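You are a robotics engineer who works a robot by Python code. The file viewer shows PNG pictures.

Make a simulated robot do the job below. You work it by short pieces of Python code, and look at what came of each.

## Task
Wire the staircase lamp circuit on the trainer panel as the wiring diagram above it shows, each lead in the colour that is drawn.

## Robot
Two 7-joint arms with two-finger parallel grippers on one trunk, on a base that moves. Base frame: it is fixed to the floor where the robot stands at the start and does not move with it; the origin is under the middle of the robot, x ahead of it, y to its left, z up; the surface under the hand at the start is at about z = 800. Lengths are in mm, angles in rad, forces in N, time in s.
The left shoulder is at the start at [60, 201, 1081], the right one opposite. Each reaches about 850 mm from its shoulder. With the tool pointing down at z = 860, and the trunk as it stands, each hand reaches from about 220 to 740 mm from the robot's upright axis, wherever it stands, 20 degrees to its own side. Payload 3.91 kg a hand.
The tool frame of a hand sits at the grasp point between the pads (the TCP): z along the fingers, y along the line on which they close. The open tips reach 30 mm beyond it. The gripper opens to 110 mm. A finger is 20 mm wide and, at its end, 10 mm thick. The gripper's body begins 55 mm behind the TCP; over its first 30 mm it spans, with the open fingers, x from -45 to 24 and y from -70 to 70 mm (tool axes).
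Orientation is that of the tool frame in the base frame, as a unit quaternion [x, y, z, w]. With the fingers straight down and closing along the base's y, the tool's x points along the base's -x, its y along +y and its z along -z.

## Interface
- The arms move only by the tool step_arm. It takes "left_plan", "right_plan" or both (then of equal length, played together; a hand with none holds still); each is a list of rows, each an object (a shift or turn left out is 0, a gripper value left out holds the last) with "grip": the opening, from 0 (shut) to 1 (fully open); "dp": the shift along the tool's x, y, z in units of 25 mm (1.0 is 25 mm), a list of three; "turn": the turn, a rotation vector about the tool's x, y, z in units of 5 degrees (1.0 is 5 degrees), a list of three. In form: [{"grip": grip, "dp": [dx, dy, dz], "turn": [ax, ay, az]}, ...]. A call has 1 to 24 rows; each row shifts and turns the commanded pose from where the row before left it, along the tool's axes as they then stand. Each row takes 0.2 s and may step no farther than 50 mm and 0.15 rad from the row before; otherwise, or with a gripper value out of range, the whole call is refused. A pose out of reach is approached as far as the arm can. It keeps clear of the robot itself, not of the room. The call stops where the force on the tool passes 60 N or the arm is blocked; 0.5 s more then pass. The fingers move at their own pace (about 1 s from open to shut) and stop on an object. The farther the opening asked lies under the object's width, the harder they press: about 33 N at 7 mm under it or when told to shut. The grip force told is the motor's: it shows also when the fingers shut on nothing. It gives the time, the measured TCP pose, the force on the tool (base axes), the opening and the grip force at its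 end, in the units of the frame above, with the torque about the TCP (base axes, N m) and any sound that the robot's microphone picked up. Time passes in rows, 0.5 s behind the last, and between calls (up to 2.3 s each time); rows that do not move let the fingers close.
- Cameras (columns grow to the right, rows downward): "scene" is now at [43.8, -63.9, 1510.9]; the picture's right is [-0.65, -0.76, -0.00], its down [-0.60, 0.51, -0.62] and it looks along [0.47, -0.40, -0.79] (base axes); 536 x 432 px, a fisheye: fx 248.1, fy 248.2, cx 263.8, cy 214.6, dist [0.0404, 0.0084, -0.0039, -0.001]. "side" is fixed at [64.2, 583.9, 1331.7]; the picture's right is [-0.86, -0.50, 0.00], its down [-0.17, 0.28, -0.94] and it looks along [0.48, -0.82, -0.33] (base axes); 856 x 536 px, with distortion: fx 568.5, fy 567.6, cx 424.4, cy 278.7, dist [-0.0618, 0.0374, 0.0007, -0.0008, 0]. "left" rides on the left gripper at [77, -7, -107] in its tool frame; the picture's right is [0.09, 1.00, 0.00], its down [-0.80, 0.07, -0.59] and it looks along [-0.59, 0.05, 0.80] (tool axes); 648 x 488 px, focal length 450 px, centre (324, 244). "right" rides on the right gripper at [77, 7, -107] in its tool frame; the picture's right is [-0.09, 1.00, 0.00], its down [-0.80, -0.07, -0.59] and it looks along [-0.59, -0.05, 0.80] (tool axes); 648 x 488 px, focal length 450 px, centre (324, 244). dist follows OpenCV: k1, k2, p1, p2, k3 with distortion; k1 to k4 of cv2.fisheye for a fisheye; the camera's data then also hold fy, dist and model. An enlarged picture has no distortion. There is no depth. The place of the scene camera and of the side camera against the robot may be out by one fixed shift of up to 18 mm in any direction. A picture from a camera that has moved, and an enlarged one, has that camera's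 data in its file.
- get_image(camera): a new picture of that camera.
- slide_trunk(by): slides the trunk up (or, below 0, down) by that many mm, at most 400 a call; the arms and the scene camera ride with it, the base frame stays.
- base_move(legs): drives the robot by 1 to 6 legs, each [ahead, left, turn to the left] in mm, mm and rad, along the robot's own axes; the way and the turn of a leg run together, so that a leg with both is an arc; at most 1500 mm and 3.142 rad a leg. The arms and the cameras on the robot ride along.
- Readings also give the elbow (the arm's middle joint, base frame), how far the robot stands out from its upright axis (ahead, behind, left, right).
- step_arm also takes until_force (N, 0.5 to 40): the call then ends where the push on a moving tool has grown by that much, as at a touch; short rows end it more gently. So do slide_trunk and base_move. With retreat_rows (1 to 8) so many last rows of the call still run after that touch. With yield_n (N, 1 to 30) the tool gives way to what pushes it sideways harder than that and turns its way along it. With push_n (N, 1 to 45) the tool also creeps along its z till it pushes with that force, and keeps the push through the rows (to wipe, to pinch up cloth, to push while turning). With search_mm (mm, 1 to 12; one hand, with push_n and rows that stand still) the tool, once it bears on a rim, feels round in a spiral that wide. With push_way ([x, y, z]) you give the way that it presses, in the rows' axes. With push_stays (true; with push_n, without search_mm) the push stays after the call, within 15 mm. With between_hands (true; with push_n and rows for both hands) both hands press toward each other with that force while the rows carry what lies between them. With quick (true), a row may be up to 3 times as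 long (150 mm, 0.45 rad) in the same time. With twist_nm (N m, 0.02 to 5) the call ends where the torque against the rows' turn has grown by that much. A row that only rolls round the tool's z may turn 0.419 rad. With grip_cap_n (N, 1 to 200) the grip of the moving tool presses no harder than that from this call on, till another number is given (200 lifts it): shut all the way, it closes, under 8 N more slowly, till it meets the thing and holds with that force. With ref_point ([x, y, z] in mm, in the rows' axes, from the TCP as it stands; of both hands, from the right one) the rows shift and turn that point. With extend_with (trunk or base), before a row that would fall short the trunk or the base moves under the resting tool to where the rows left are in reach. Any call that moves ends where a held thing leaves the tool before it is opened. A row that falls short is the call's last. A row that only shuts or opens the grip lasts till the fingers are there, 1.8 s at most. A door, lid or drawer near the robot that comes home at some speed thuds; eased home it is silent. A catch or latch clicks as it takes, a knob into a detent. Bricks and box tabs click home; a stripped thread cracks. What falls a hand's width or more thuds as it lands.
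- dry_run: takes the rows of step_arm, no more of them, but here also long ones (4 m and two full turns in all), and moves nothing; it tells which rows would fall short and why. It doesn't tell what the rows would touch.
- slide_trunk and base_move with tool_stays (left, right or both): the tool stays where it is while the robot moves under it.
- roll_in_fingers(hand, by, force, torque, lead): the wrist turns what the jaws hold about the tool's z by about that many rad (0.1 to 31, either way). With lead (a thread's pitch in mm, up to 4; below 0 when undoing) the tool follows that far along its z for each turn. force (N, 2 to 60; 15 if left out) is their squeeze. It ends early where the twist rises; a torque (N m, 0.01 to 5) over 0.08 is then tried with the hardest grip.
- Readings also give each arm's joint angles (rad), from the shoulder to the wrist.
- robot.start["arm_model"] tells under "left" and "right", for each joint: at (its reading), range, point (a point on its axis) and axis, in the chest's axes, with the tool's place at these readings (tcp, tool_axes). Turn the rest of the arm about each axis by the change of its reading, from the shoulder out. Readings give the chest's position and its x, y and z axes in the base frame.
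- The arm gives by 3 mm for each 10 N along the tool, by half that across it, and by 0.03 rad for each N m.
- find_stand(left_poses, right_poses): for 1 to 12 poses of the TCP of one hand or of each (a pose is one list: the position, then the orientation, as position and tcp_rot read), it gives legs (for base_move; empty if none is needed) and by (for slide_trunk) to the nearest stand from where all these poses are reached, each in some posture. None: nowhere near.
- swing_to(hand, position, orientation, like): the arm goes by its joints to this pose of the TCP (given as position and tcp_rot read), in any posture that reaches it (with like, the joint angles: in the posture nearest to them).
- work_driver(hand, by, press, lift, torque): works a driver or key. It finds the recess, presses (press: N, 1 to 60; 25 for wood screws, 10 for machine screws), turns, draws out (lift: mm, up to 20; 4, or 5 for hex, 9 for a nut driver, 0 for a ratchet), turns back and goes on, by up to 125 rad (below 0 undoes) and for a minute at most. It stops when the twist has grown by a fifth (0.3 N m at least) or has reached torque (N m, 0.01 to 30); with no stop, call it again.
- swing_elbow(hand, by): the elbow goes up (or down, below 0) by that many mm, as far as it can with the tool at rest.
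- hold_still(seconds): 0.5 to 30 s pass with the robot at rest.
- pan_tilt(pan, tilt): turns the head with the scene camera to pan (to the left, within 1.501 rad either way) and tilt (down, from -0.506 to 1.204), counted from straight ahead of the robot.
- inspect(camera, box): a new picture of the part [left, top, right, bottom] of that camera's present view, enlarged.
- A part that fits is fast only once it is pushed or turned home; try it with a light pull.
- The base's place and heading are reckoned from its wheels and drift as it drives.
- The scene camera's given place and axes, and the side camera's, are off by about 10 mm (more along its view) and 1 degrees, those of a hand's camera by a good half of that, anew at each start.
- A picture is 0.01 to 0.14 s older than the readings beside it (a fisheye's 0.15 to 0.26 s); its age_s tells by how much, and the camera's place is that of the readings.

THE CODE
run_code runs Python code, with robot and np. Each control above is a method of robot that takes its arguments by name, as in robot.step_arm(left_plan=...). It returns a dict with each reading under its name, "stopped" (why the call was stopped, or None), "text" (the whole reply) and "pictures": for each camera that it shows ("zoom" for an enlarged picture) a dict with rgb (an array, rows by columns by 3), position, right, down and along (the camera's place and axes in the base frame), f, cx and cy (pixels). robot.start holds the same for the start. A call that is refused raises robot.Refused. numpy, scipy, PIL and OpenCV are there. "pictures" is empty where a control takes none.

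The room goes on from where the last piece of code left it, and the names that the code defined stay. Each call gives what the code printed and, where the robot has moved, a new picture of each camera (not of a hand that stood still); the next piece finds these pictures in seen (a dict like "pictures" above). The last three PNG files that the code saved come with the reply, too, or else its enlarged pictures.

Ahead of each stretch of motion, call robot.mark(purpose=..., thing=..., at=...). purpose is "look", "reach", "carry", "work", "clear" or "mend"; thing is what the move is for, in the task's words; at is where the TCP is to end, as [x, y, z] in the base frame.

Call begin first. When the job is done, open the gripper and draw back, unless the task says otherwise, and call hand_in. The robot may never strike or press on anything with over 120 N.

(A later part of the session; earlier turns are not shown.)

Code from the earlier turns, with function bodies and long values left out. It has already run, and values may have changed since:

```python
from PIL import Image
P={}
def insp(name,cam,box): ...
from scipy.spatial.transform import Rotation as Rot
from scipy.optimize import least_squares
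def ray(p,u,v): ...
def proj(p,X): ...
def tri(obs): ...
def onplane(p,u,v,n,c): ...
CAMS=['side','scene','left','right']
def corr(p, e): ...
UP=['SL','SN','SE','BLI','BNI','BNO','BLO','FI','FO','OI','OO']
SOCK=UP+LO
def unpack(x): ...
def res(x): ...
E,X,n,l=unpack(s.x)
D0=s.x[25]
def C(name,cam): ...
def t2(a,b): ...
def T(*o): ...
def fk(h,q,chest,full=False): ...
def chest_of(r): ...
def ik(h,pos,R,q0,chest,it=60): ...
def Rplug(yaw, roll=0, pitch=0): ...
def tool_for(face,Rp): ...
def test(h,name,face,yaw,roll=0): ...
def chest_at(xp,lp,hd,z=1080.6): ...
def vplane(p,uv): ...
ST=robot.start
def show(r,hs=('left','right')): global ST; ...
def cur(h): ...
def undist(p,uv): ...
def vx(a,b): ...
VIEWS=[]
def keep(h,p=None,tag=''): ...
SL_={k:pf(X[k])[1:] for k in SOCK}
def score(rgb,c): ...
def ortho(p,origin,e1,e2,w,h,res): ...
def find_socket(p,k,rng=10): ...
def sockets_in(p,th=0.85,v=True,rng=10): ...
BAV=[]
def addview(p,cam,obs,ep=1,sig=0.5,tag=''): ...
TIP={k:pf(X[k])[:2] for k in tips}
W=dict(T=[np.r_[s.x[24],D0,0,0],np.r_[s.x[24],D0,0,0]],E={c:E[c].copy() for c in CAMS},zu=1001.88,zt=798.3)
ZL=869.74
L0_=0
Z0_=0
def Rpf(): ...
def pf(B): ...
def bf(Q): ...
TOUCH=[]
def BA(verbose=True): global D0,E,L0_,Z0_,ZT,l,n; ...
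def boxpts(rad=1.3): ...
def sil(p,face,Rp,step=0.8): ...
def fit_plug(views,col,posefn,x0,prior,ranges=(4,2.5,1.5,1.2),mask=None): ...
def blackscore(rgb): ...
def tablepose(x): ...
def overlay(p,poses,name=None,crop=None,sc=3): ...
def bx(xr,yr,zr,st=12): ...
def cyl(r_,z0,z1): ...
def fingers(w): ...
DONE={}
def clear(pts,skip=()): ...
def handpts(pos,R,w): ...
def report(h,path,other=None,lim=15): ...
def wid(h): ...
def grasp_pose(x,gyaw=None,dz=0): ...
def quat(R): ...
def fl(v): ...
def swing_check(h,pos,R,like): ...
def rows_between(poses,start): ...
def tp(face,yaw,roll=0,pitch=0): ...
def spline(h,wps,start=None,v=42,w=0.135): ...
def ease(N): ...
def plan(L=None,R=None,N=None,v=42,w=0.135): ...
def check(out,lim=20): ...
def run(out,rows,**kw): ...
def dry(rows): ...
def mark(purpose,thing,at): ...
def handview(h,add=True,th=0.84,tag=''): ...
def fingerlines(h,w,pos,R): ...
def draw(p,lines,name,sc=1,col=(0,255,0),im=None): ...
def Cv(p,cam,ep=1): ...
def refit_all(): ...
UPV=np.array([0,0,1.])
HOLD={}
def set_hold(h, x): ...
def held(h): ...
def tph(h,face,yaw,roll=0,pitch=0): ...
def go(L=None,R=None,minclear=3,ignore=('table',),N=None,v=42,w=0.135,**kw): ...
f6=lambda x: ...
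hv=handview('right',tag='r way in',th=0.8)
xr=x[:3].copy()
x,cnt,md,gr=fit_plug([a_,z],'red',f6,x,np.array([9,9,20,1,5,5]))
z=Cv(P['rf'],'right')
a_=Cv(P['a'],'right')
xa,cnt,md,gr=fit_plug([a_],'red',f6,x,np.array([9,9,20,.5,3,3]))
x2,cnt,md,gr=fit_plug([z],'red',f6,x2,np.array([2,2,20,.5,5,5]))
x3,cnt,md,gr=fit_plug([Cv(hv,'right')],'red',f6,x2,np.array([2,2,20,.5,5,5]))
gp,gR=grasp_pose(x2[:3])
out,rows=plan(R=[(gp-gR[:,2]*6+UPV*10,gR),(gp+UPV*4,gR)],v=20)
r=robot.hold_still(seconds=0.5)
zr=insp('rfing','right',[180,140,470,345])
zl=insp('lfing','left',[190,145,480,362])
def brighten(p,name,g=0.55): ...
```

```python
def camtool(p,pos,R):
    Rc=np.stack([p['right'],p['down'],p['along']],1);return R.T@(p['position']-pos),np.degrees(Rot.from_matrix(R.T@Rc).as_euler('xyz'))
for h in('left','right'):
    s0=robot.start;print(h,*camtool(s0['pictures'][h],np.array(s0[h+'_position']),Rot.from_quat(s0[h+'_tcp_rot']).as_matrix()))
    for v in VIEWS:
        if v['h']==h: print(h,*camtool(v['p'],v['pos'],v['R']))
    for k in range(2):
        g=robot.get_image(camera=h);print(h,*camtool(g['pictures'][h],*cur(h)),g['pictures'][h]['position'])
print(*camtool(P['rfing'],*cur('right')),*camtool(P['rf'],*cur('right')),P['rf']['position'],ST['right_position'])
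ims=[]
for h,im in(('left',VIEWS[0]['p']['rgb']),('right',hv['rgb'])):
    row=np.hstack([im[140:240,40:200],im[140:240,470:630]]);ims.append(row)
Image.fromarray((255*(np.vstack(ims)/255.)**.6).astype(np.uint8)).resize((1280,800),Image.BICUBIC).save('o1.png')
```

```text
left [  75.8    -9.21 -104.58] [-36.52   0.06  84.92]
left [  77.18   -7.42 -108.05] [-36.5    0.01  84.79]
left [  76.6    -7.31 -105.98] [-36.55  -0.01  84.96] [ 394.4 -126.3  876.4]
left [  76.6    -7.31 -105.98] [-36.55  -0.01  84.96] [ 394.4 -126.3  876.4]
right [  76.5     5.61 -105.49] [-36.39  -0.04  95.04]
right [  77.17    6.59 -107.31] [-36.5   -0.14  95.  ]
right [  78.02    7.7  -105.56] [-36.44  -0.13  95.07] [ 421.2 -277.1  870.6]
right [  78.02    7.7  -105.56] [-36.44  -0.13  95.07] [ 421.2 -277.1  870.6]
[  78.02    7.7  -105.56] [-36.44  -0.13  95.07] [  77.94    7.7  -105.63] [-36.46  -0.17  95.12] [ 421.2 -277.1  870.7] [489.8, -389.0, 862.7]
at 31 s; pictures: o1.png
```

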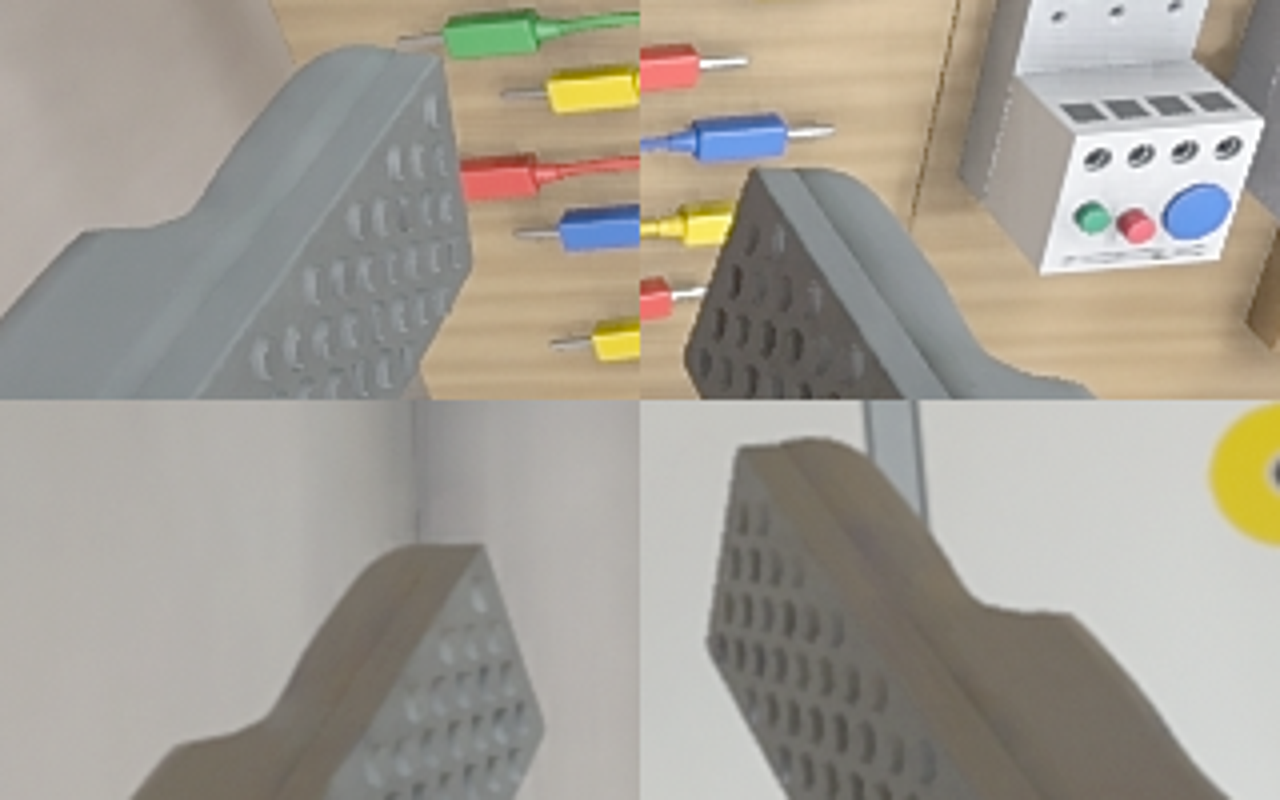

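```python
NOM={'left':(np.array([77,-7,-107.]),Rot.from_euler('xyz',[-36.5,0,85],degrees=True).as_matrix()),'right':(np.array([77,7,-107.]),Rot.from_euler('xyz',[-36.5,0,95],degrees=True).as_matrix())}
print(NOM['left'][1].T)
def nomcam(h,f=449.7,cx=324.,cy=244.):
    t,R=NOM[h];return dict(position=t,right=R[:,0],down=R[:,1],along=R[:,2],f=f,cx=cx,cy=cy)
def tool_of(p,h):
    # tool pose that belongs to this (uncorrected) picture
    Rc=np.stack([p['right'],p['down'],p['along']],1);u,_,vt=np.linalg.svd(Rc);R=u@vt@NOM[h][1].T
    return np.array(p['position'])-R@NOM[h][0],R
z2=lambda p:(2*p['f'],2*p['cx'],2*p['cy'])
FO=[('left',(449.7,324,244),109.9,1.,{'low':[(149.3,154),(499,182.3)],'front':[(158,207),(481.5,230)],'step':[(61,198.3),(580.5,235.8)]}),
('right',(449.7,324,244),110.1,1.,{'low':[(160.8,176.3),(494.8,152)],'front':[(176,221.8),(486.8,200)],'step':[(84,226.5),(577.5,193.3)]}),
('right',z2(zr),20.3,3.,{'low':[(501,147),(790,125)],'step':[(253,370),(1037,319)],'base':[(113,833),(1180,809)],'pad':[(446,147),(838,119)]}),
('left',z2(zl),10.8,3.,{'step':[(286,303),(951,351)],'base':[(167,810),(1096,897)],'pad':[(478,92),(752,114)]})]
FG0={'low':((9.5,.6,29.5),(.4,.5,.4)),'front':((-9.5,.6,29.5),(.4,.5,.4)),'step':((10,15,3),(2,2,2)),'base':((11,15,-44),(2,2,2)),'pad':((9.5,4,29.5),(.4,1,.4))}
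def fres(x):
    r=[];G=dict(zip(FG0,x[12:27].reshape(5,3)))
    for j,(h,K,w,sg,o) in enumerate(FO):
        c=corr(nomcam(h,*K),x[:6] if h=='left' else x[6:12]);w=w+x[27+j]
        for k,uv in o.items():
            g=G[k];r.append(((proj(c,np.array([[g[0],-w/2-g[1],g[2]],[g[0],w/2+g[1],g[2]]]))-uv)/sg).ravel())
    for k in FG0: r.append((G[k]-FG0[k][0])/FG0[k][1])
    r.append(x[27:]/.3);r.append(x[:12]/np.tile([30,30,30,.06,.06,.06],2))
    return np.concatenate(r)
so=least_squares(fres,np.r_[np.zeros(12),np.concatenate([FG0[k][0] for k in FG0]),np.zeros(4)],x_scale='jac')
cov=np.linalg.inv(so.jac.T@so.jac)[:12,:12];FPM=so.x[:12];FPW=np.linalg.cholesky(np.linalg.inv(cov)).T
print(np.sqrt(np.mean(so.fun**2)),so.x[12:]);sd=np.sqrt(np.diag(cov))
for i in(0,6): print(so.x[i:i+3],np.degrees(so.x[i+3:i+6]),'sd',sd[i:i+3],np.degrees(sd[i+3:i+6]))
def BA(verbose=True):
    global n,l,D0,L0_,Z0_,E,ZT
    tk=list(TIP);nv=len(BAV);lu=SL_['U1'][0]
    x0=np.r_[W['T'][0],W['T'][1],np.concatenate([W['E'][c] for c in CAMS]),W['zu'],W['zt'],[SL_[k][0] for k in SOCK],np.concatenate([TIP[k] for k in tk]),np.concatenate([v.get('dv',np.zeros(6)) for v in BAV])]
    o_=54+2*len(tk)
    def res(x,split=False):
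        Ts=[x[0:4],x[4:8]];Ec={c:x[8+6*i:14+6*i] for i,c in enumerate(CAMS)};zu,zt=x[32:34]
        pts={k:np.array([0,x[34+i],zu if k in UP else ZL]) for i,k in enumerate(SOCK)}
        pts.update({k:np.array([x[54+2*i],x[55+2*i],zt]) for i,k in enumerate(tk)})
        r=[];per=[]
        for j,v in enumerate(BAV):
            T_=Ts[v['ep']];c_,s_=np.cos(T_[0]),np.sin(T_[0]);Rz=np.array([[c_,-s_,0],[s_,c_,0],[0,0,1]])
            dv=x[o_+6*j:o_+6*j+6]
            q=corr(v['p'],Ec[v['cam']]+dv)
            ks=list(v['obs']);B=(np.array([pts[k] for k in ks])+T_[1:])@Rz.T
            e=(proj(q,B)-np.array([v['obs'][k] for k in ks]));per.append(np.abs(e).max())
            r.append((e/np.array([v['sig']*(1 if k in SOCK else 2) for k in ks])[:,None]).ravel())
            sg={'side':(.05,5e-5),'scene':(1,2e-3)}.get(v['cam'],(1,1.5e-3))
            r.append(np.r_[dv[:3]/sg[0],dv[3:]/sg[1]])
        for c in CAMS:
            sg=(9,0.012) if c in('side','scene') else (3.5,0.006)
            r.append(np.r_[Ec[c][:3]/sg[0],Ec[c][3:]/sg[1]])
        r.append(FPW@(x[20:32]-FPM))
        r.append((Ts[0]-Ts[1])/[0.008,5,5,.5]);r.append([(pts['U1'][1]-lu)/.01])
        for kind,val,sg in TOUCH:
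            if kind=='ztip': r.append([(zt+Ts[1][3]-val)/sg])
        return per if split else np.concatenate(r)
    so=least_squares(res,x0,x_scale='jac',loss='soft_l1',f_scale=2,max_nfev=12);x=so.x
    for j,v in enumerate(BAV): v['dv']=x[o_+6*j:o_+6*j+6]
    W['T']=[x[0:4],x[4:8]];W['E']=E={c:x[8+6*i:14+6*i] for i,c in enumerate(CAMS)};W['zu'],W['zt']=x[32:34];ZT=W['zt']
    for i,k in enumerate(SOCK): SL_[k]=np.array([x[34+i],W['zu'] if k in UP else ZL])
    for i,k in enumerate(tk): TIP[k]=x[54+2*i:56+2*i]
    y_,D0,L0_,Z0_=x[4:8];n=np.array([np.cos(y_),np.sin(y_),0]);l=np.array([-np.sin(y_),np.cos(y_),0])
    if verbose:
        print('rms',np.sqrt(np.mean(so.fun**2)).round(2),'yaw',np.degrees(y_).round(2),'T',x[5:8],'zu,zt',x[32:34],'last dv',[v['dv'][:3].round(1) for v in BAV[-5:]])
        for c in CAMS: print(c,E[c][:3],np.degrees(E[c][3:]),end=' | ')
        print()
BA()
z=Cv(P['rf'],'right')
x2,cnt,md,gr=fit_plug([z],'red',f6,x2,np.array([2,2,20,.5,5,5]));print(x2,cnt,md)
print(fit_plug([Cv(hv,'right')],'red',f6,x2,np.array([2,2,20,.5,5,5])),fit_plug([Cv(P['a'],'right')],'red',f6,x,np.array([9,9,20,.5,3,3])))
print(pf(tool_of(P['rf'],'right')[0]),pf(cur('right')[0]))
```

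```text
[[ 0.09  1.    0.  ]
 [-0.8   0.07 -0.59]
 [-0.59  0.05  0.8 ]]
1.2321382746193743 [  9.38   0.63  29.43  -9.52   0.58  29.5    9.27  14.58   1.1   11.12  14.15 -41.95   9.66   4.4   29.57  -0.07   0.09   0.04  -0.05]
[-0.69 -2.29  7.68] [ 0.12  0.21 -0.18] sd [0.39 3.1  0.86] [1.22 0.16 0.11]
[-1.38 -1.02  0.48] [-0.44  0.18 -0.62] sd [0.39 3.22 0.85] [1.21 0.15 0.11]
rms 0.57 yaw -16.86 T [674.31  -6.23   5.87] zu,zt [999.88 799.94] last dv [array([0.4, 0.9, 0.5]), array([ 0.2,  0.5, -0.3]), array([ 0.7, -0.2, -0. ]), array([-0.1,  0.3,  0.3]), array([0.8, 0. , 0.2])]
side [ 4.82 -1.07 13.6 ] [ 0.17  0.33 -0.76] | scene [ 2.52 -8.26 21.59] [-0.83  0.53  0.  ] | left [-0.36 -1.31  5.68] [ 0.07  0.12 -0.04] | right [-1.61  0.7  -0.84] [-0.16  0.06 -0.51] | 
[ -50.65 -263.74  -37.72  799.7     3.8    -3.07] [66] 0.14706482205753976
(array([ -50.05, -260.94,  -37.91,  799.71,    2.99,    1.2 ]), [81], 0.04120515201126585, np.float64(-0.6286675653482461)) (array([ -49.9 , -260.08,  -35.53,  800.29,    6.65,    0.99]), [91], 0.023020594004342244, np.float64(-0.21610209672249195))
[ -92.27 -224.06  855.1 ] [ -92.73 -223.98  856.83]
at 31 s; pictures: none, as the robot has not moved
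```

```python
xr=np.array([-50.2,-262.2,-37.3]);gp,gR=grasp_pose(xr)
r=go(R=[(gp+UPV*10-gR[:,2]*2,gR)],v=15,minclear=-5)
p=insp('rf','right',[230,100,430,250]);z=Cv(p,'right')
x2,cnt,md,gr=fit_plug([z],'red',f6,np.r_[xr,ZT,3,0],np.array([2,2,20,1.5,5,5]));print(x2,cnt,md)
print(pf(tool_of(p,'right')[0]),pf(cur('right')[0]),pf(gp))
draw(z,fingerlines('right',wid('right'),*tool_of(p,'right')),'o1.png',im=overlay(z,[f6(x2)],sc=1));
```

```text
right clearances {'table': (13.9, 3), 'other': (5.5, 0)}
t 31.8 stopped None
right tcp [ -78.  -240.1  831.7] F [-0.6 -0.1 -0.3] w 20.3 gf 0.1 elbow [-344. -148. 1244.] q [-0.53  1.21 -0.43  1.63  1.24 -0.56 -0.55]
right rows 4 miss [ 0.1  0.8 -1.9] [-0.12  0.16 -0.13]
rf (488, 648, 3) 1457.0 304.6 467.6
[ -49.87 -262.97  -37.78  798.36    4.44   -0.42] [47] 0.024460542132701893
[ -76.25 -240.99  830.22] [ -78.02 -240.11  831.73] [ -76.89 -241.87  822.39]
at 32 s; pictures: scene, right, side, o1.png
```

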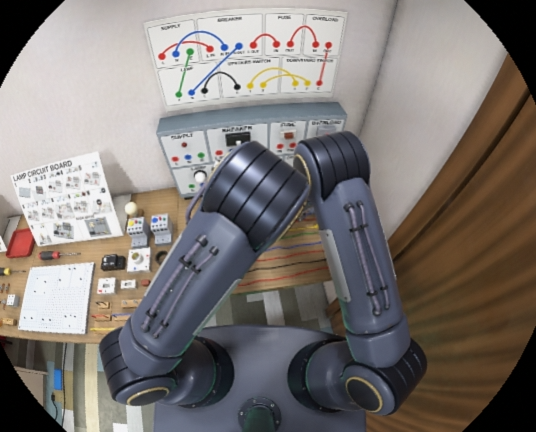

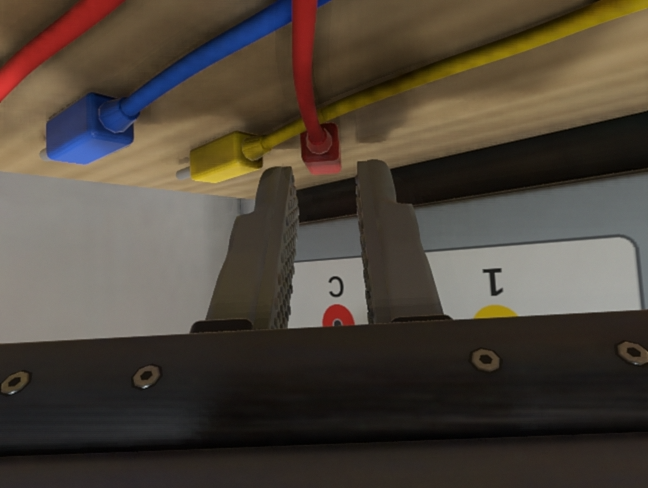

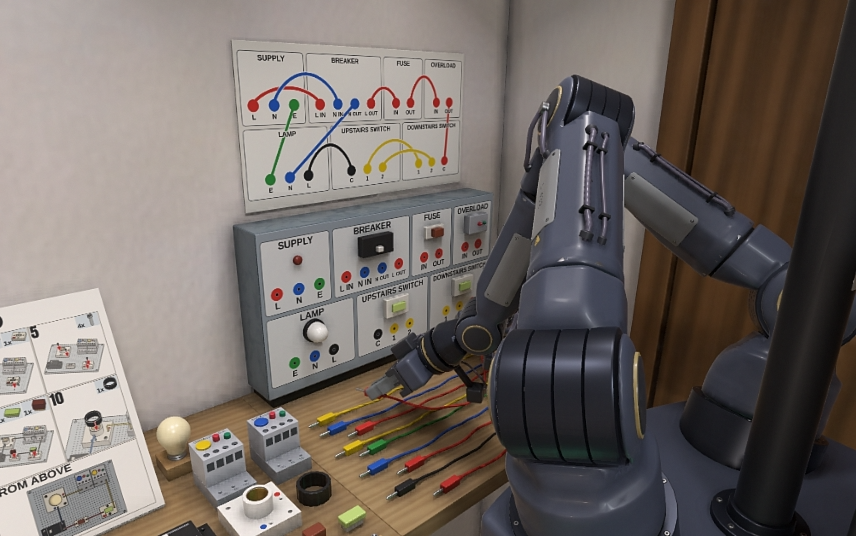

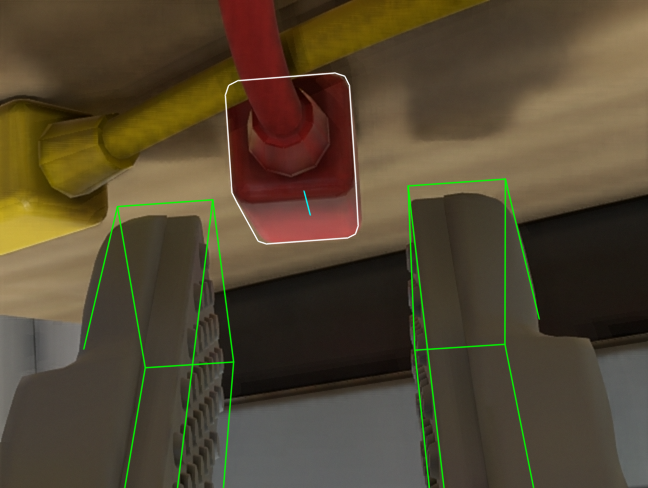

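```python
p0,R0=cur('right');fw=Rplug(-37.5)[:,0]
wps=[(p0+fw*1.0-UPV*3,R0),(p0+fw*1.2-UPV*6,R0)]+[(p0+fw*1.2-UPV*(6+k),R0) for k in range(1,9)]
r=robot.step_arm(right_plan=rows_between(wps,(p0,R0)),until_force=2.5);show(r,['right'])
p=insp('rf','right',[230,100,430,250])
for p0,R0 in(cur('right'),tool_of(p,'right')): low=p0+R0@[10,0,30];print('low corner base z',low[2],'pf',pf(low))
```

```text
t 32.7 stopped stopped in row 2 (right hand): the force on the tool changed by as much as was asked; the commanded pose now lies on the row's line, as far along as the tool got
right tcp [ -78.1 -241.1  831.9] F [-1.1  0.7  0.2] w 20.3 gf 0.0 elbow [-344. -148. 1244.] q [-0.53  1.21 -0.43  1.62  1.24 -0.56 -0.55]
rf (488, 648, 3) 1457.0 304.6 467.6
low corner base z 810.8404798020956 pf [ -65.07 -251.2   804.97]
low corner base z 810.1035126719802 pf [ -63.92 -250.68  804.23]
at 33 s; pictures: scene, side, 085_zoom.png
```

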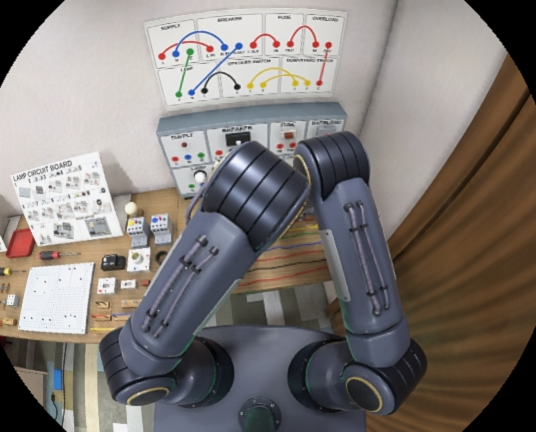

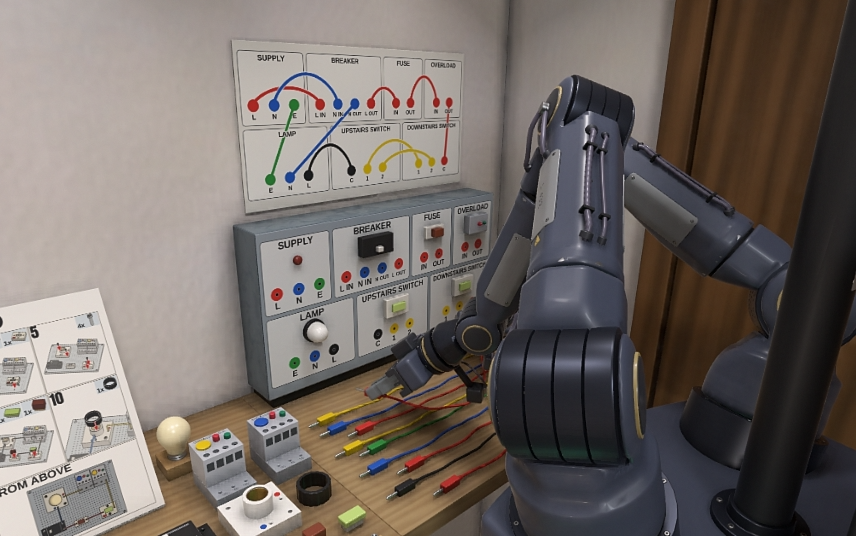

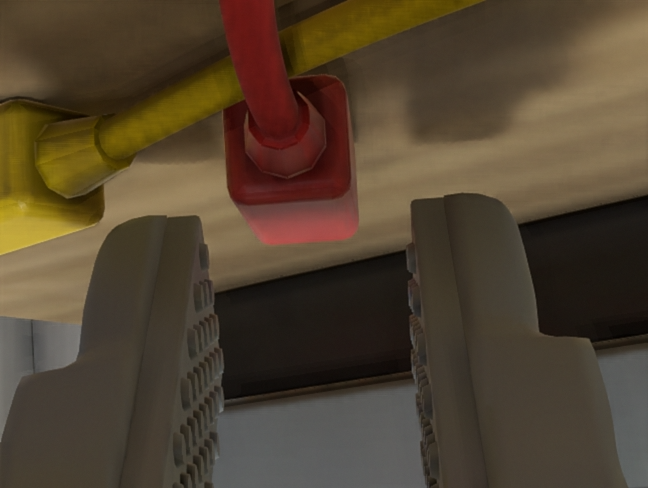

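```python
p0,R0=cur('right')
wps=[(p0+fw*0.4*min(k,3)-UPV*(1.5*k),R0) for k in range(1,10)]
r=robot.step_arm(right_plan=rows_between(wps,(p0,R0)),until_force=4);show(r,['right'])
p=insp('rf','right',[230,100,430,250])
for p0,R0 in(cur('right'),tool_of(p,'right')): low=p0+R0@[10,0,30];print('low corner base z',low[2],'pf',pf(low))
```

```text
t 33.8 stopped stopped in row 3 (right hand): the force on the tool changed by as much as was asked; the commanded pose now lies on the row's line, as far along as the tool got
right tcp [ -76.2 -242.6  832. ] F [-0.3  1.  -0.7] w 20.3 gf 0.0 elbow [-344. -146. 1244.] q [-0.53  1.21 -0.43  1.62  1.24 -0.56 -0.55]
rf (488, 648, 3) 1457.0 304.6 467.6
low corner base z 810.9404798020956 pf [ -63.15 -252.71  805.07]
low corner base z 810.4592185777611 pf [ -62.65 -251.69  804.59]
at 34 s; pictures: scene, side, 088_zoom.png
```

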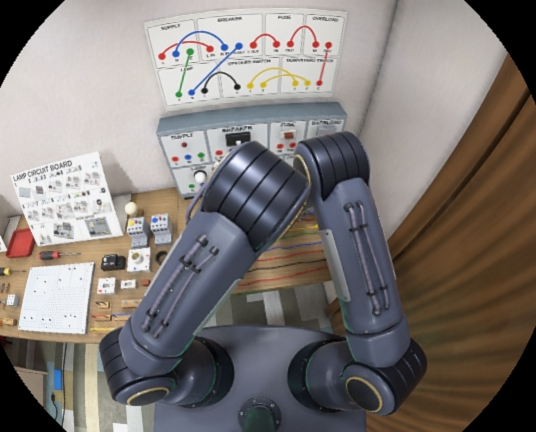

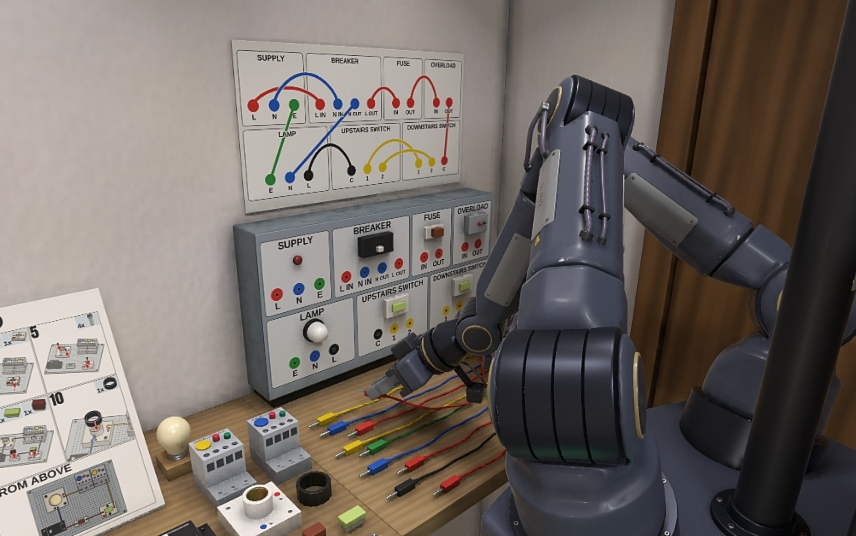

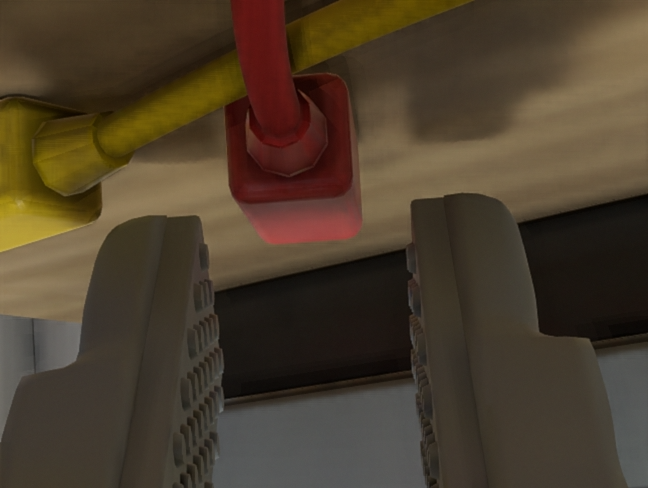

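```python
p0,R0=cur('right');sd_=Rplug(-37.5)[:,1]
mark('mend','right plug of the red lead',p0+sd_*6.5-UPV*9.5)
wps=[(p0+sd_*a-UPV*b+fw*c,R0) for a,b,c in[(1.5,0,0),(2.8,.5,0),(3.5,2,0),(4.3,3.5,0),(5.2,5,0),(6,6.5,0),(6.5,8,0),(6.5,9,0),(6.5,10,0),(6.5,11,0),(6.5,12,0),(6.5,13,0)]]
r=robot.step_arm(right_plan=rows_between(wps,(p0,R0)),until_force=4);show(r,['right'])
p=insp('rf','right',[230,100,430,250])
for p0,R0 in(cur('right'),tool_of(p,'right')): low=p0+R0@[10,0,30];print('low corner base z',low[2],'pf',pf(low))
```

```text
t 36.4 stopped None
right tcp [ -73.4 -235.5  821.3] F [-0.1 -0.9  3.2] w 20.3 gf 0.1 elbow [-338. -143. 1236.] q [-0.52  1.24 -0.42  1.59  1.25 -0.57 -0.55]
rf (488, 648, 3) 1457.0 304.6 467.6
low corner base z 800.2533273759725 pf [ -60.23 -245.52  794.38]
low corner base z 798.0359533606768 pf [ -59.74 -245.96  792.17]
at 37 s; pictures: scene, right, side, 091_zoom.png
```

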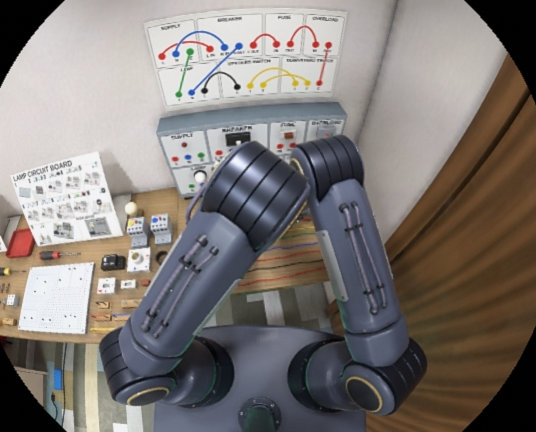

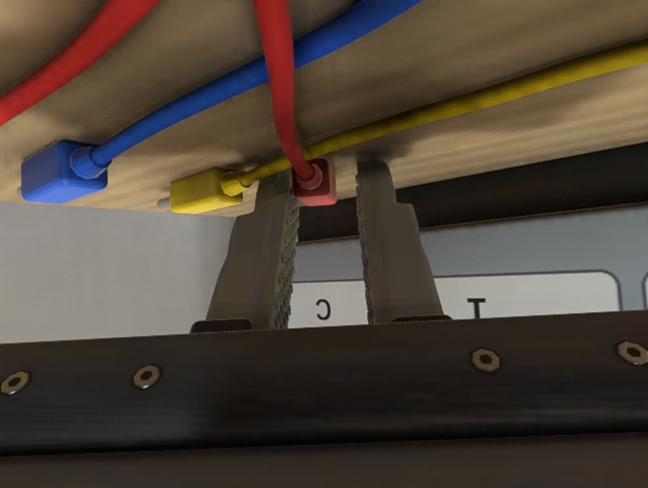

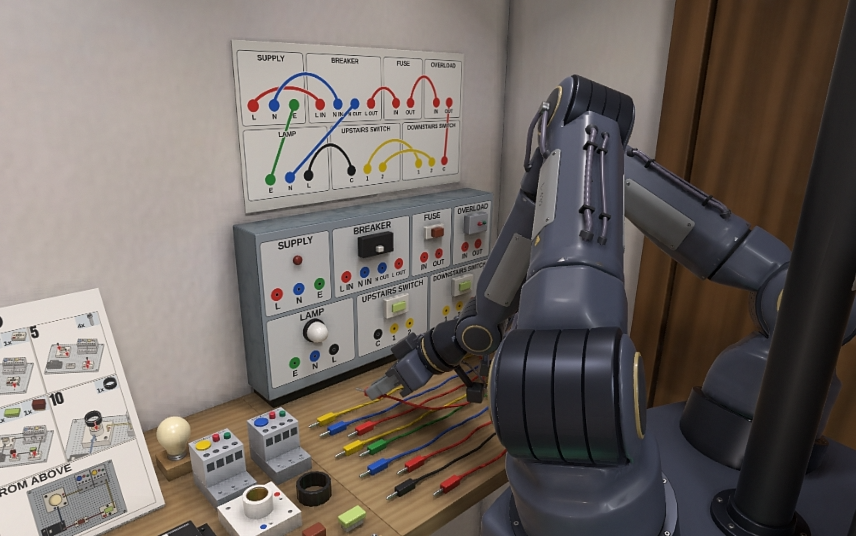

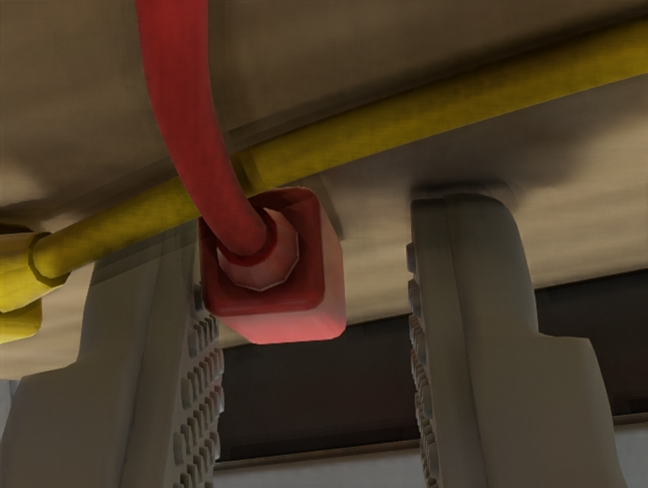

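```python
mark('reach','right plug of the red lead',cur('right')[0]+UPV*1)
p0,R0=cur('right')
r=robot.step_arm(right_plan=[{'dp':fl(R0.T@UPV*2.6/25),'grip':0.14},{'grip':0.0}]);show(r,['right'])
p=insp('rf','right',[230,120,430,270])
for p0,R0 in(cur('right'),tool_of(p,'right')): low=p0+R0@[10,0,30];print('low corner base z',low[2],'pf',pf(low))
```

```text
t 37.4 stopped None
right tcp [ -73.  -235.1  822.4] F [0.4 1.2 0.1] w 10.8 gf 32.7 elbow [-341. -143. 1234.] q [-0.52  1.24 -0.42  1.59  1.25 -0.57 -0.55]
rf (488, 648, 3) 1457.0 304.6 402.8
low corner base z 801.3533273759724 pf [ -59.91 -245.21  795.48]
low corner base z 798.3746583608496 pf [ -59.4  -246.43  792.51]
at 37 s; pictures: scene, right, side, 094_zoom.png
```

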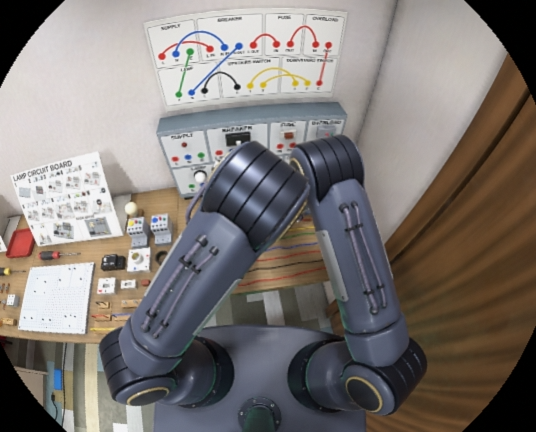

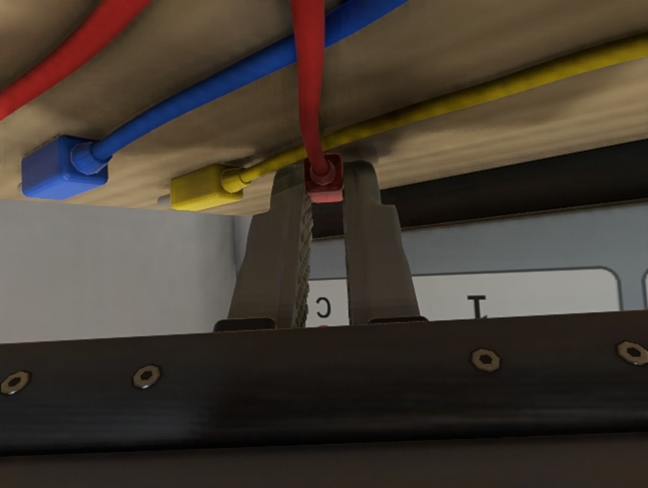

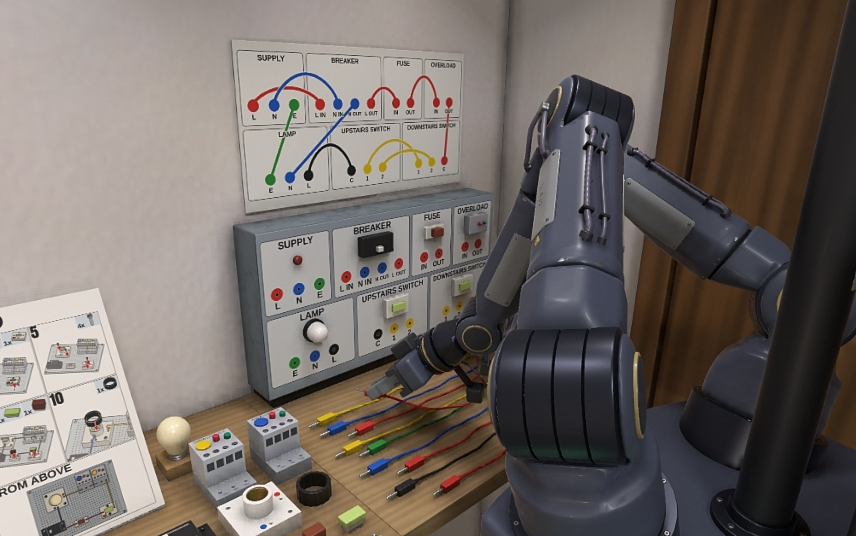

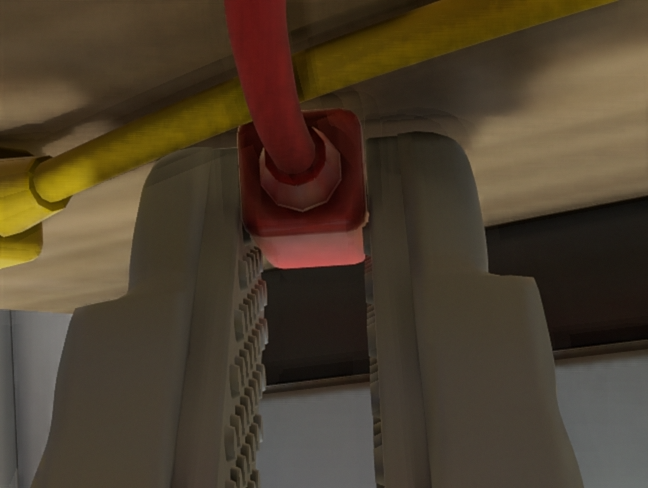

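```python
set_hold('right',np.array([-46.5,-256.5,-37.5]))
def toolcam(p,h):
    c=corr(nomcam(h,p['f'],p['cx'],p['cy']),E[h]);c['rgb']=p['rgb'];return c
def inhand(h,col,save=None,update=True,sig=(1.2,2,5)):
    p=robot.inspect(camera=h,box=[270,135,378,216])['pictures']['zoom'];c=toolcam(p,h);ft,Rt=HOLD[h]
    def fn(x):
        R=Rt@Rot.from_euler('y',x[2],degrees=True).as_matrix();return ft+Rt@np.array([x[0]-18,x[3],x[1]])+R[:,0]*18,R
    x,cnt,md,gr=fit_plug([c],col,fn,np.zeros(4),np.array(list(sig)+[.5]),ranges=(2,1.2,.8,.6))
    print(h,'in hand: along, up, nose-down, side',x,cnt,round(md,2),round(gr,2))
    if save: overlay(c,[fn(x)],save,sc=1)
    if update: HOLD[h]=fn(x)
    return x
w1=tph('right',(-55,-262,835),-32);w2=tph('right',(-75,-300,940),-10);w3=tph('right',(-50,SL_['OO'][0],SL_['OO'][1]),0)
l1=tph('left',(-105,10,900),12,-5)
mark('carry','right plug of the red lead to overload OUT',tph('right',(0,*SL_['OO']),0)[0])
out,rows=plan(L=[l1],R=[w1,w2,w3],v=30);check(out);dry(rows)
r=go(L=[l1],R=[w1,w2,w3],v=30,minclear=-5)
inhand('left','red','o1.png',False);inhand('right','red','o2.png',False);
```

```text
right hold [-4.67  0.   40.54] 130.01 nominal [-4.37  0.   40.13] 130.0
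left clearances {}
right clearances {'table': (15.6, 0)}
every row is in reach 9
left clearances {}
right clearances {}
t 39.7 stopped None
left tcp [-138.1    5.1  920.6] F [ 0.2 -0.7  0. ] w 10.8 gf 33.1 elbow [-410.   44. 1343.] q [-0.86  0.92 -0.5   2.06 -1.98  0.58  2.82]
right tcp [ -84.6 -316.1 1023. ] F [ 0.3  0.2 -0.3] w 10.8 gf 33.2 elbow [-483. -313. 1358.] q [-0.11  0.53 -0.17  1.77  0.21 -0.01 -0.56]
left rows 9 miss [-1.2 -0.1 -1.1] [-0.14 -0.15 -0.07]
right rows 9 miss [-0.5 -3.8  0.7] [-0.19 -0.16 -0.11]
left in hand: along, up, nose-down, side [ 0.49  0.6  -5.04  0.05] [41] 0.06 -0.28
right in hand: along, up, nose-down, side [ 0.3   2.04 -4.42 -0.62] [32] 0.08 -0.05
at 40 s; pictures: scene, right, left, side, o1.png, o2.png
```

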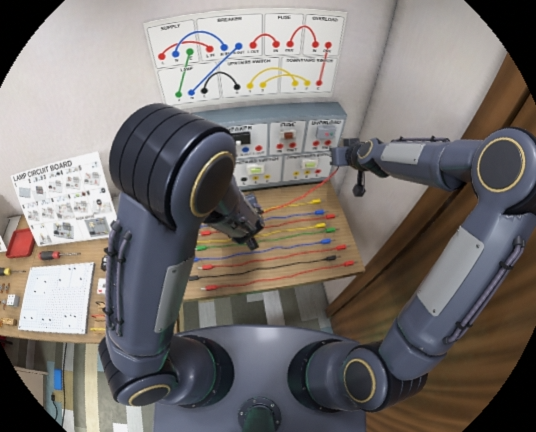

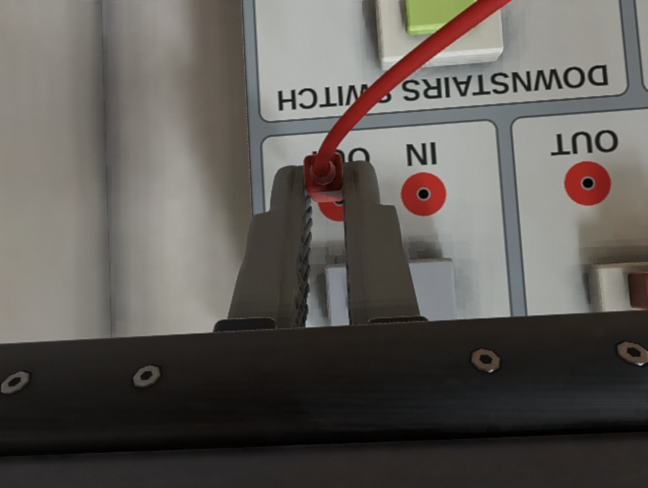

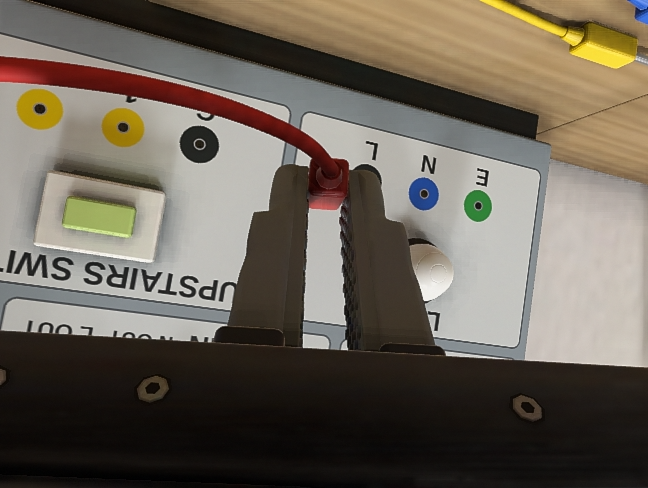

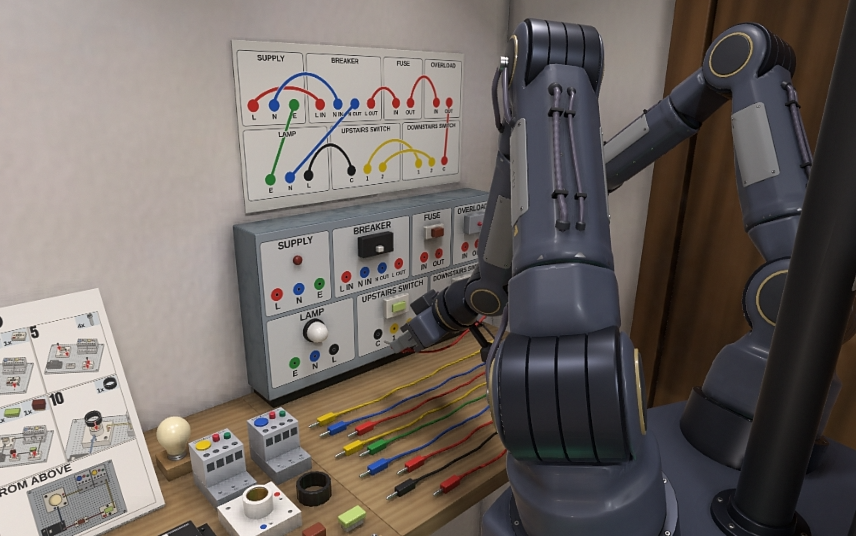

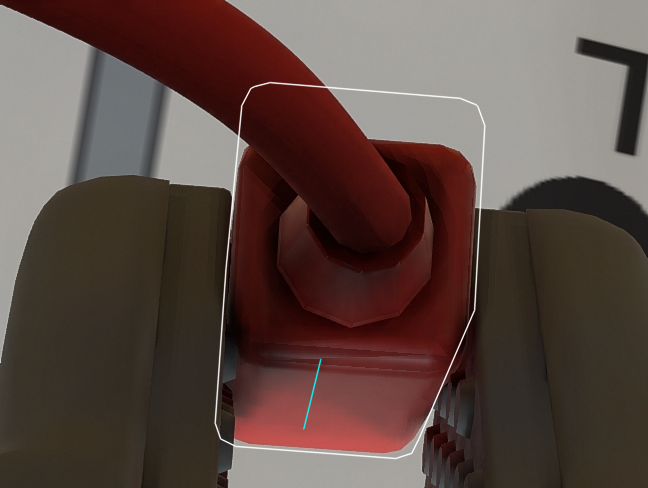

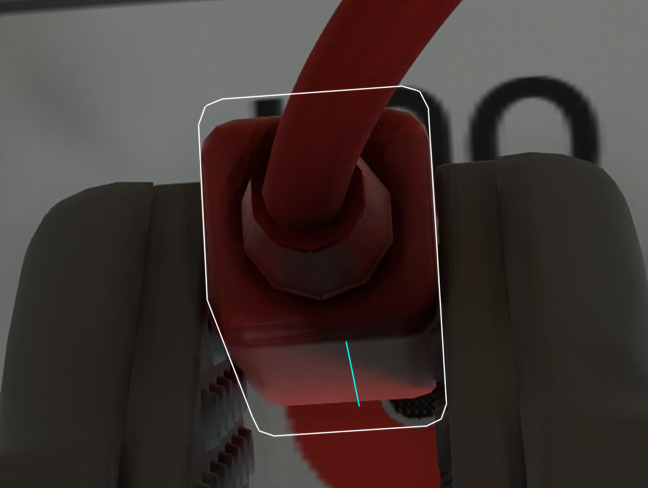

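```python
def edges_pred(h,ft,Rt,c,hw=5.75,Ln=29.):
    # middle of the rear bottom edge, rear top ridge, front top edge (as seen in silhouette)
    pts=np.array([[-Ln+.25,0,-hw+.0],[-Ln+.4,0,hw-.4],[-1.1,0,hw]])
    return proj(c,ft+pts@Rt.T)
ZP={}
for h in('left','right'): ZP[h]=robot.inspect(camera=h,box=[270,135,378,216])['pictures']['zoom']
def inhand_edges(h,vs,psig=5,update=True):
    c=toolcam(ZP[h],h);ft,Rt=HOLD[h]
    def fn(x):
        R=Rt@Rot.from_euler('y',x[2],degrees=True).as_matrix();return ft+Rt@np.array([x[0]-18,0,x[1]])+R[:,0]*18,R
    vs=np.array(vs,float);ok=~np.isnan(vs)
    so=least_squares(lambda x:np.r_[((edges_pred(h,*fn(x),c)[:,1]-vs)/[3,6,3])[ok],x/[1,2,psig]],np.zeros(3))
    print(h,'along,up,nose-down',so.x,'pred',edges_pred(h,*fn(so.x),c).round().tolist())
    if update: HOLD[h]=fn(so.x)
inhand_edges('left',[138,352,447],update=False);inhand_edges('right',[114,338,402],update=False)
hvl=handview('left',tag='l wait',th=0.82);hv=handview('right',tag='r OO',th=0.82);BA()
```

```text
left along,up,nose-down [ 0.54  1.85 -0.05] pred [[362.0, 136.0], [346.0, 360.0], [315.0, 447.0]]
right along,up,nose-down [-0.23  2.26  1.77] pred [[324.0, 116.0], [337.0, 330.0], [359.0, 402.0]]
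LE [-1.  -0.3] 0.91; LN [-1.  -0.3] 0.89; UC [-1.  -0.1] 0.9; U1 [-1.1 -0.1] 0.85; U2 [-1.1 -0. ] 0.85; 
FO [-0.9 -1.7] 0.88; OI [-1.4 -1.6] 0.89; 
rms 0.38 yaw -16.79 T [674.49  -7.28   5.21] zu,zt [999.63 800.59] last dv [array([ 0.4, -0.3, -0.2]), array([-0.7,  0.4,  0.1]), array([0.4, 0.1, 0. ]), array([ 0.5,  0.1, -0.2]), array([0.9, 1.2, 0.3])]
side [ 5.63 -0.48 16.41] [ 0.18  0.3  -0.79] | scene [ 3.62 -7.86 23.49] [-0.79  0.49 -0.02] | left [-0.72 -2.29  6.65] [-0.01  0.21 -0.05] | right [-1.08 -0.37 -0.17] [-0.27  0.06 -0.54] |
at 40 s; pictures: 101_zoom.png, 102_zoom.png
```

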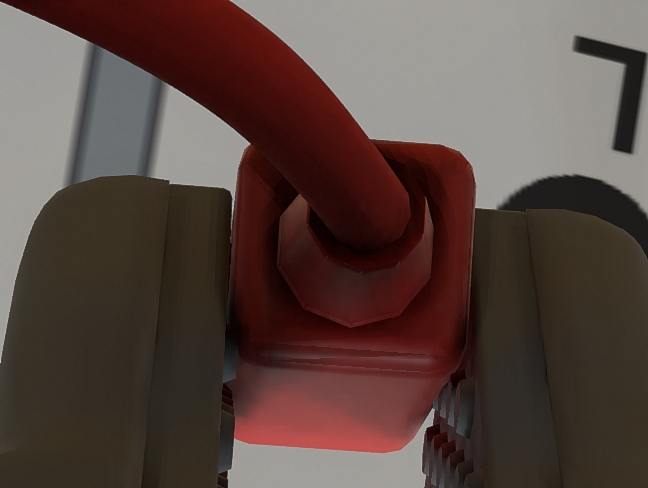

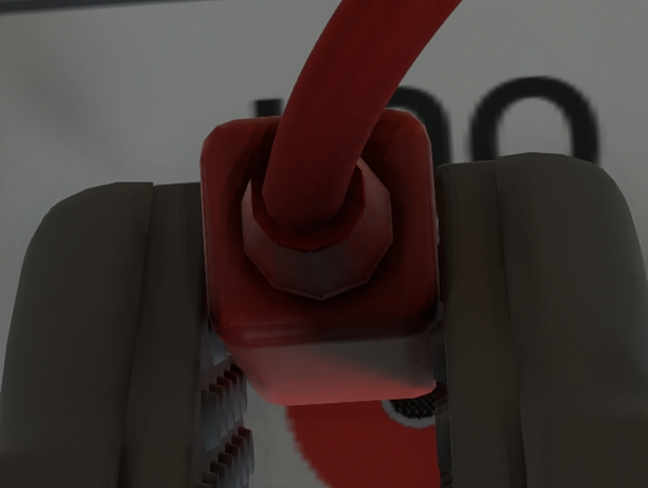

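```python
inhand_edges('left',[138,352,447]);inhand_edges('right',[114,338,402])
def aim(h,k,th=0.8,p=None):
    p=p or robot.get_image(camera=h)['pictures'][h];c=Cv(p,h);ds=[]
    for j in SOCK:
        if j in DONE: continue
        f=find_socket(c,j,6)
        if f and f[1]>th: ds.append((j,f[2],f[1],np.linalg.norm(SL_[j]-SL_[k])))
    if ds:
        wg=np.array([1/(40+d[3])**2 for d in ds]);off=(np.array([d[1] for d in ds])*wg[:,None]).sum(0)/wg.sum()
    else: off=np.zeros(2);print('NO SOCKET SEEN')
    tp_,tR=tool_of(p,h);ft,Rt=HOLD[h];face=pf(tp_+tR@ft);face2=pf(held(h)[0])
    tgt=SL_[k]+off;face[0]=(face[0]+2*face2[0])/3
    print(k,'seen',[(d[0],d[1].round(1).tolist()) for d in ds],'face rel. socket (picture)',face-np.r_[0,tgt],'(reading)',face2-np.r_[0,SL_[k]])
    return face-np.r_[0,tgt]
def rel_pose(h,e,depth,roll=0,d=(0,0)):
    # tool pose that puts the plug's face on the socket's axis at x=depth, given its present offset e
    f=pf(held(h)[0])-e+np.array([depth,d[0],d[1]]);return tph(h,f,0,roll)
e=aim('right','OO')
wps=[rel_pose('right',e,x) for x in(-42,-32,-25,-21,-19,-17.5,-16,-14.5,-13,-11,-9,-7,-5)]
mark('work','right plug of the red lead into overload OUT',rel_pose('right',e,0)[0])
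r=robot.step_arm(right_plan=rows_between(wps,cur('right')),until_force=5);show(r,['right']);print(r['text'][-400:])
print(pf(held('right')[0])-np.r_[0,SL_['OO']])
insp('a','right',[250,120,470,285]);
```

```text
left along,up,nose-down [0.59 1.18 0.07] pred [[366.0, 135.0], [351.0, 362.0], [318.0, 447.0]]
right along,up,nose-down [-0.23  1.57  1.79] pred [[313.0, 116.0], [326.0, 331.0], [350.0, 402.0]]
OO seen [('FO', [-0.6, -1.5]), ('OI', [-0.9, -1.4])] face rel. socket (picture) [-51.08  -3.82   2.57] (reading) [-51.26  -3.87   2.68]
t 42.8 stopped stopped in row 9 (right hand): the force on the tool changed by as much as was asked; the commanded pose now lies on the row's line, as far along as the tool got
right tcp [ -53.3 -310.7 1020.2] F [-1.4 -0.7  1.1] w 10.8 gf 33.0 elbow [-459. -308. 1343.] q [-0.1   0.61 -0.15  1.67  0.22 -0.02 -0.55]
bot x, y, heading: [18.0, -2.4, -0.478]
stands out: [683.0, 287.0, 298.0, 340.0]
chest position: [20.5, -6.8, 1082.0]
chest axes: [[0.8867, -0.4623, -0.0019], [0.4623, 0.8867, 0.0008], [0.0013, -0.0015, 1.0]]
head pan, tilt: [0.03, 0.951]
stopped in row 9 (right hand): the force on the tool changed by as much as was asked; the commanded pose now lies on the row's line, as far along as the tool got
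[-18.85   1.2    0.16]
a (488, 648, 3) 1324.5 218.0 366.2
at 43 s; pictures: scene, right, side, 107_zoom.png
```

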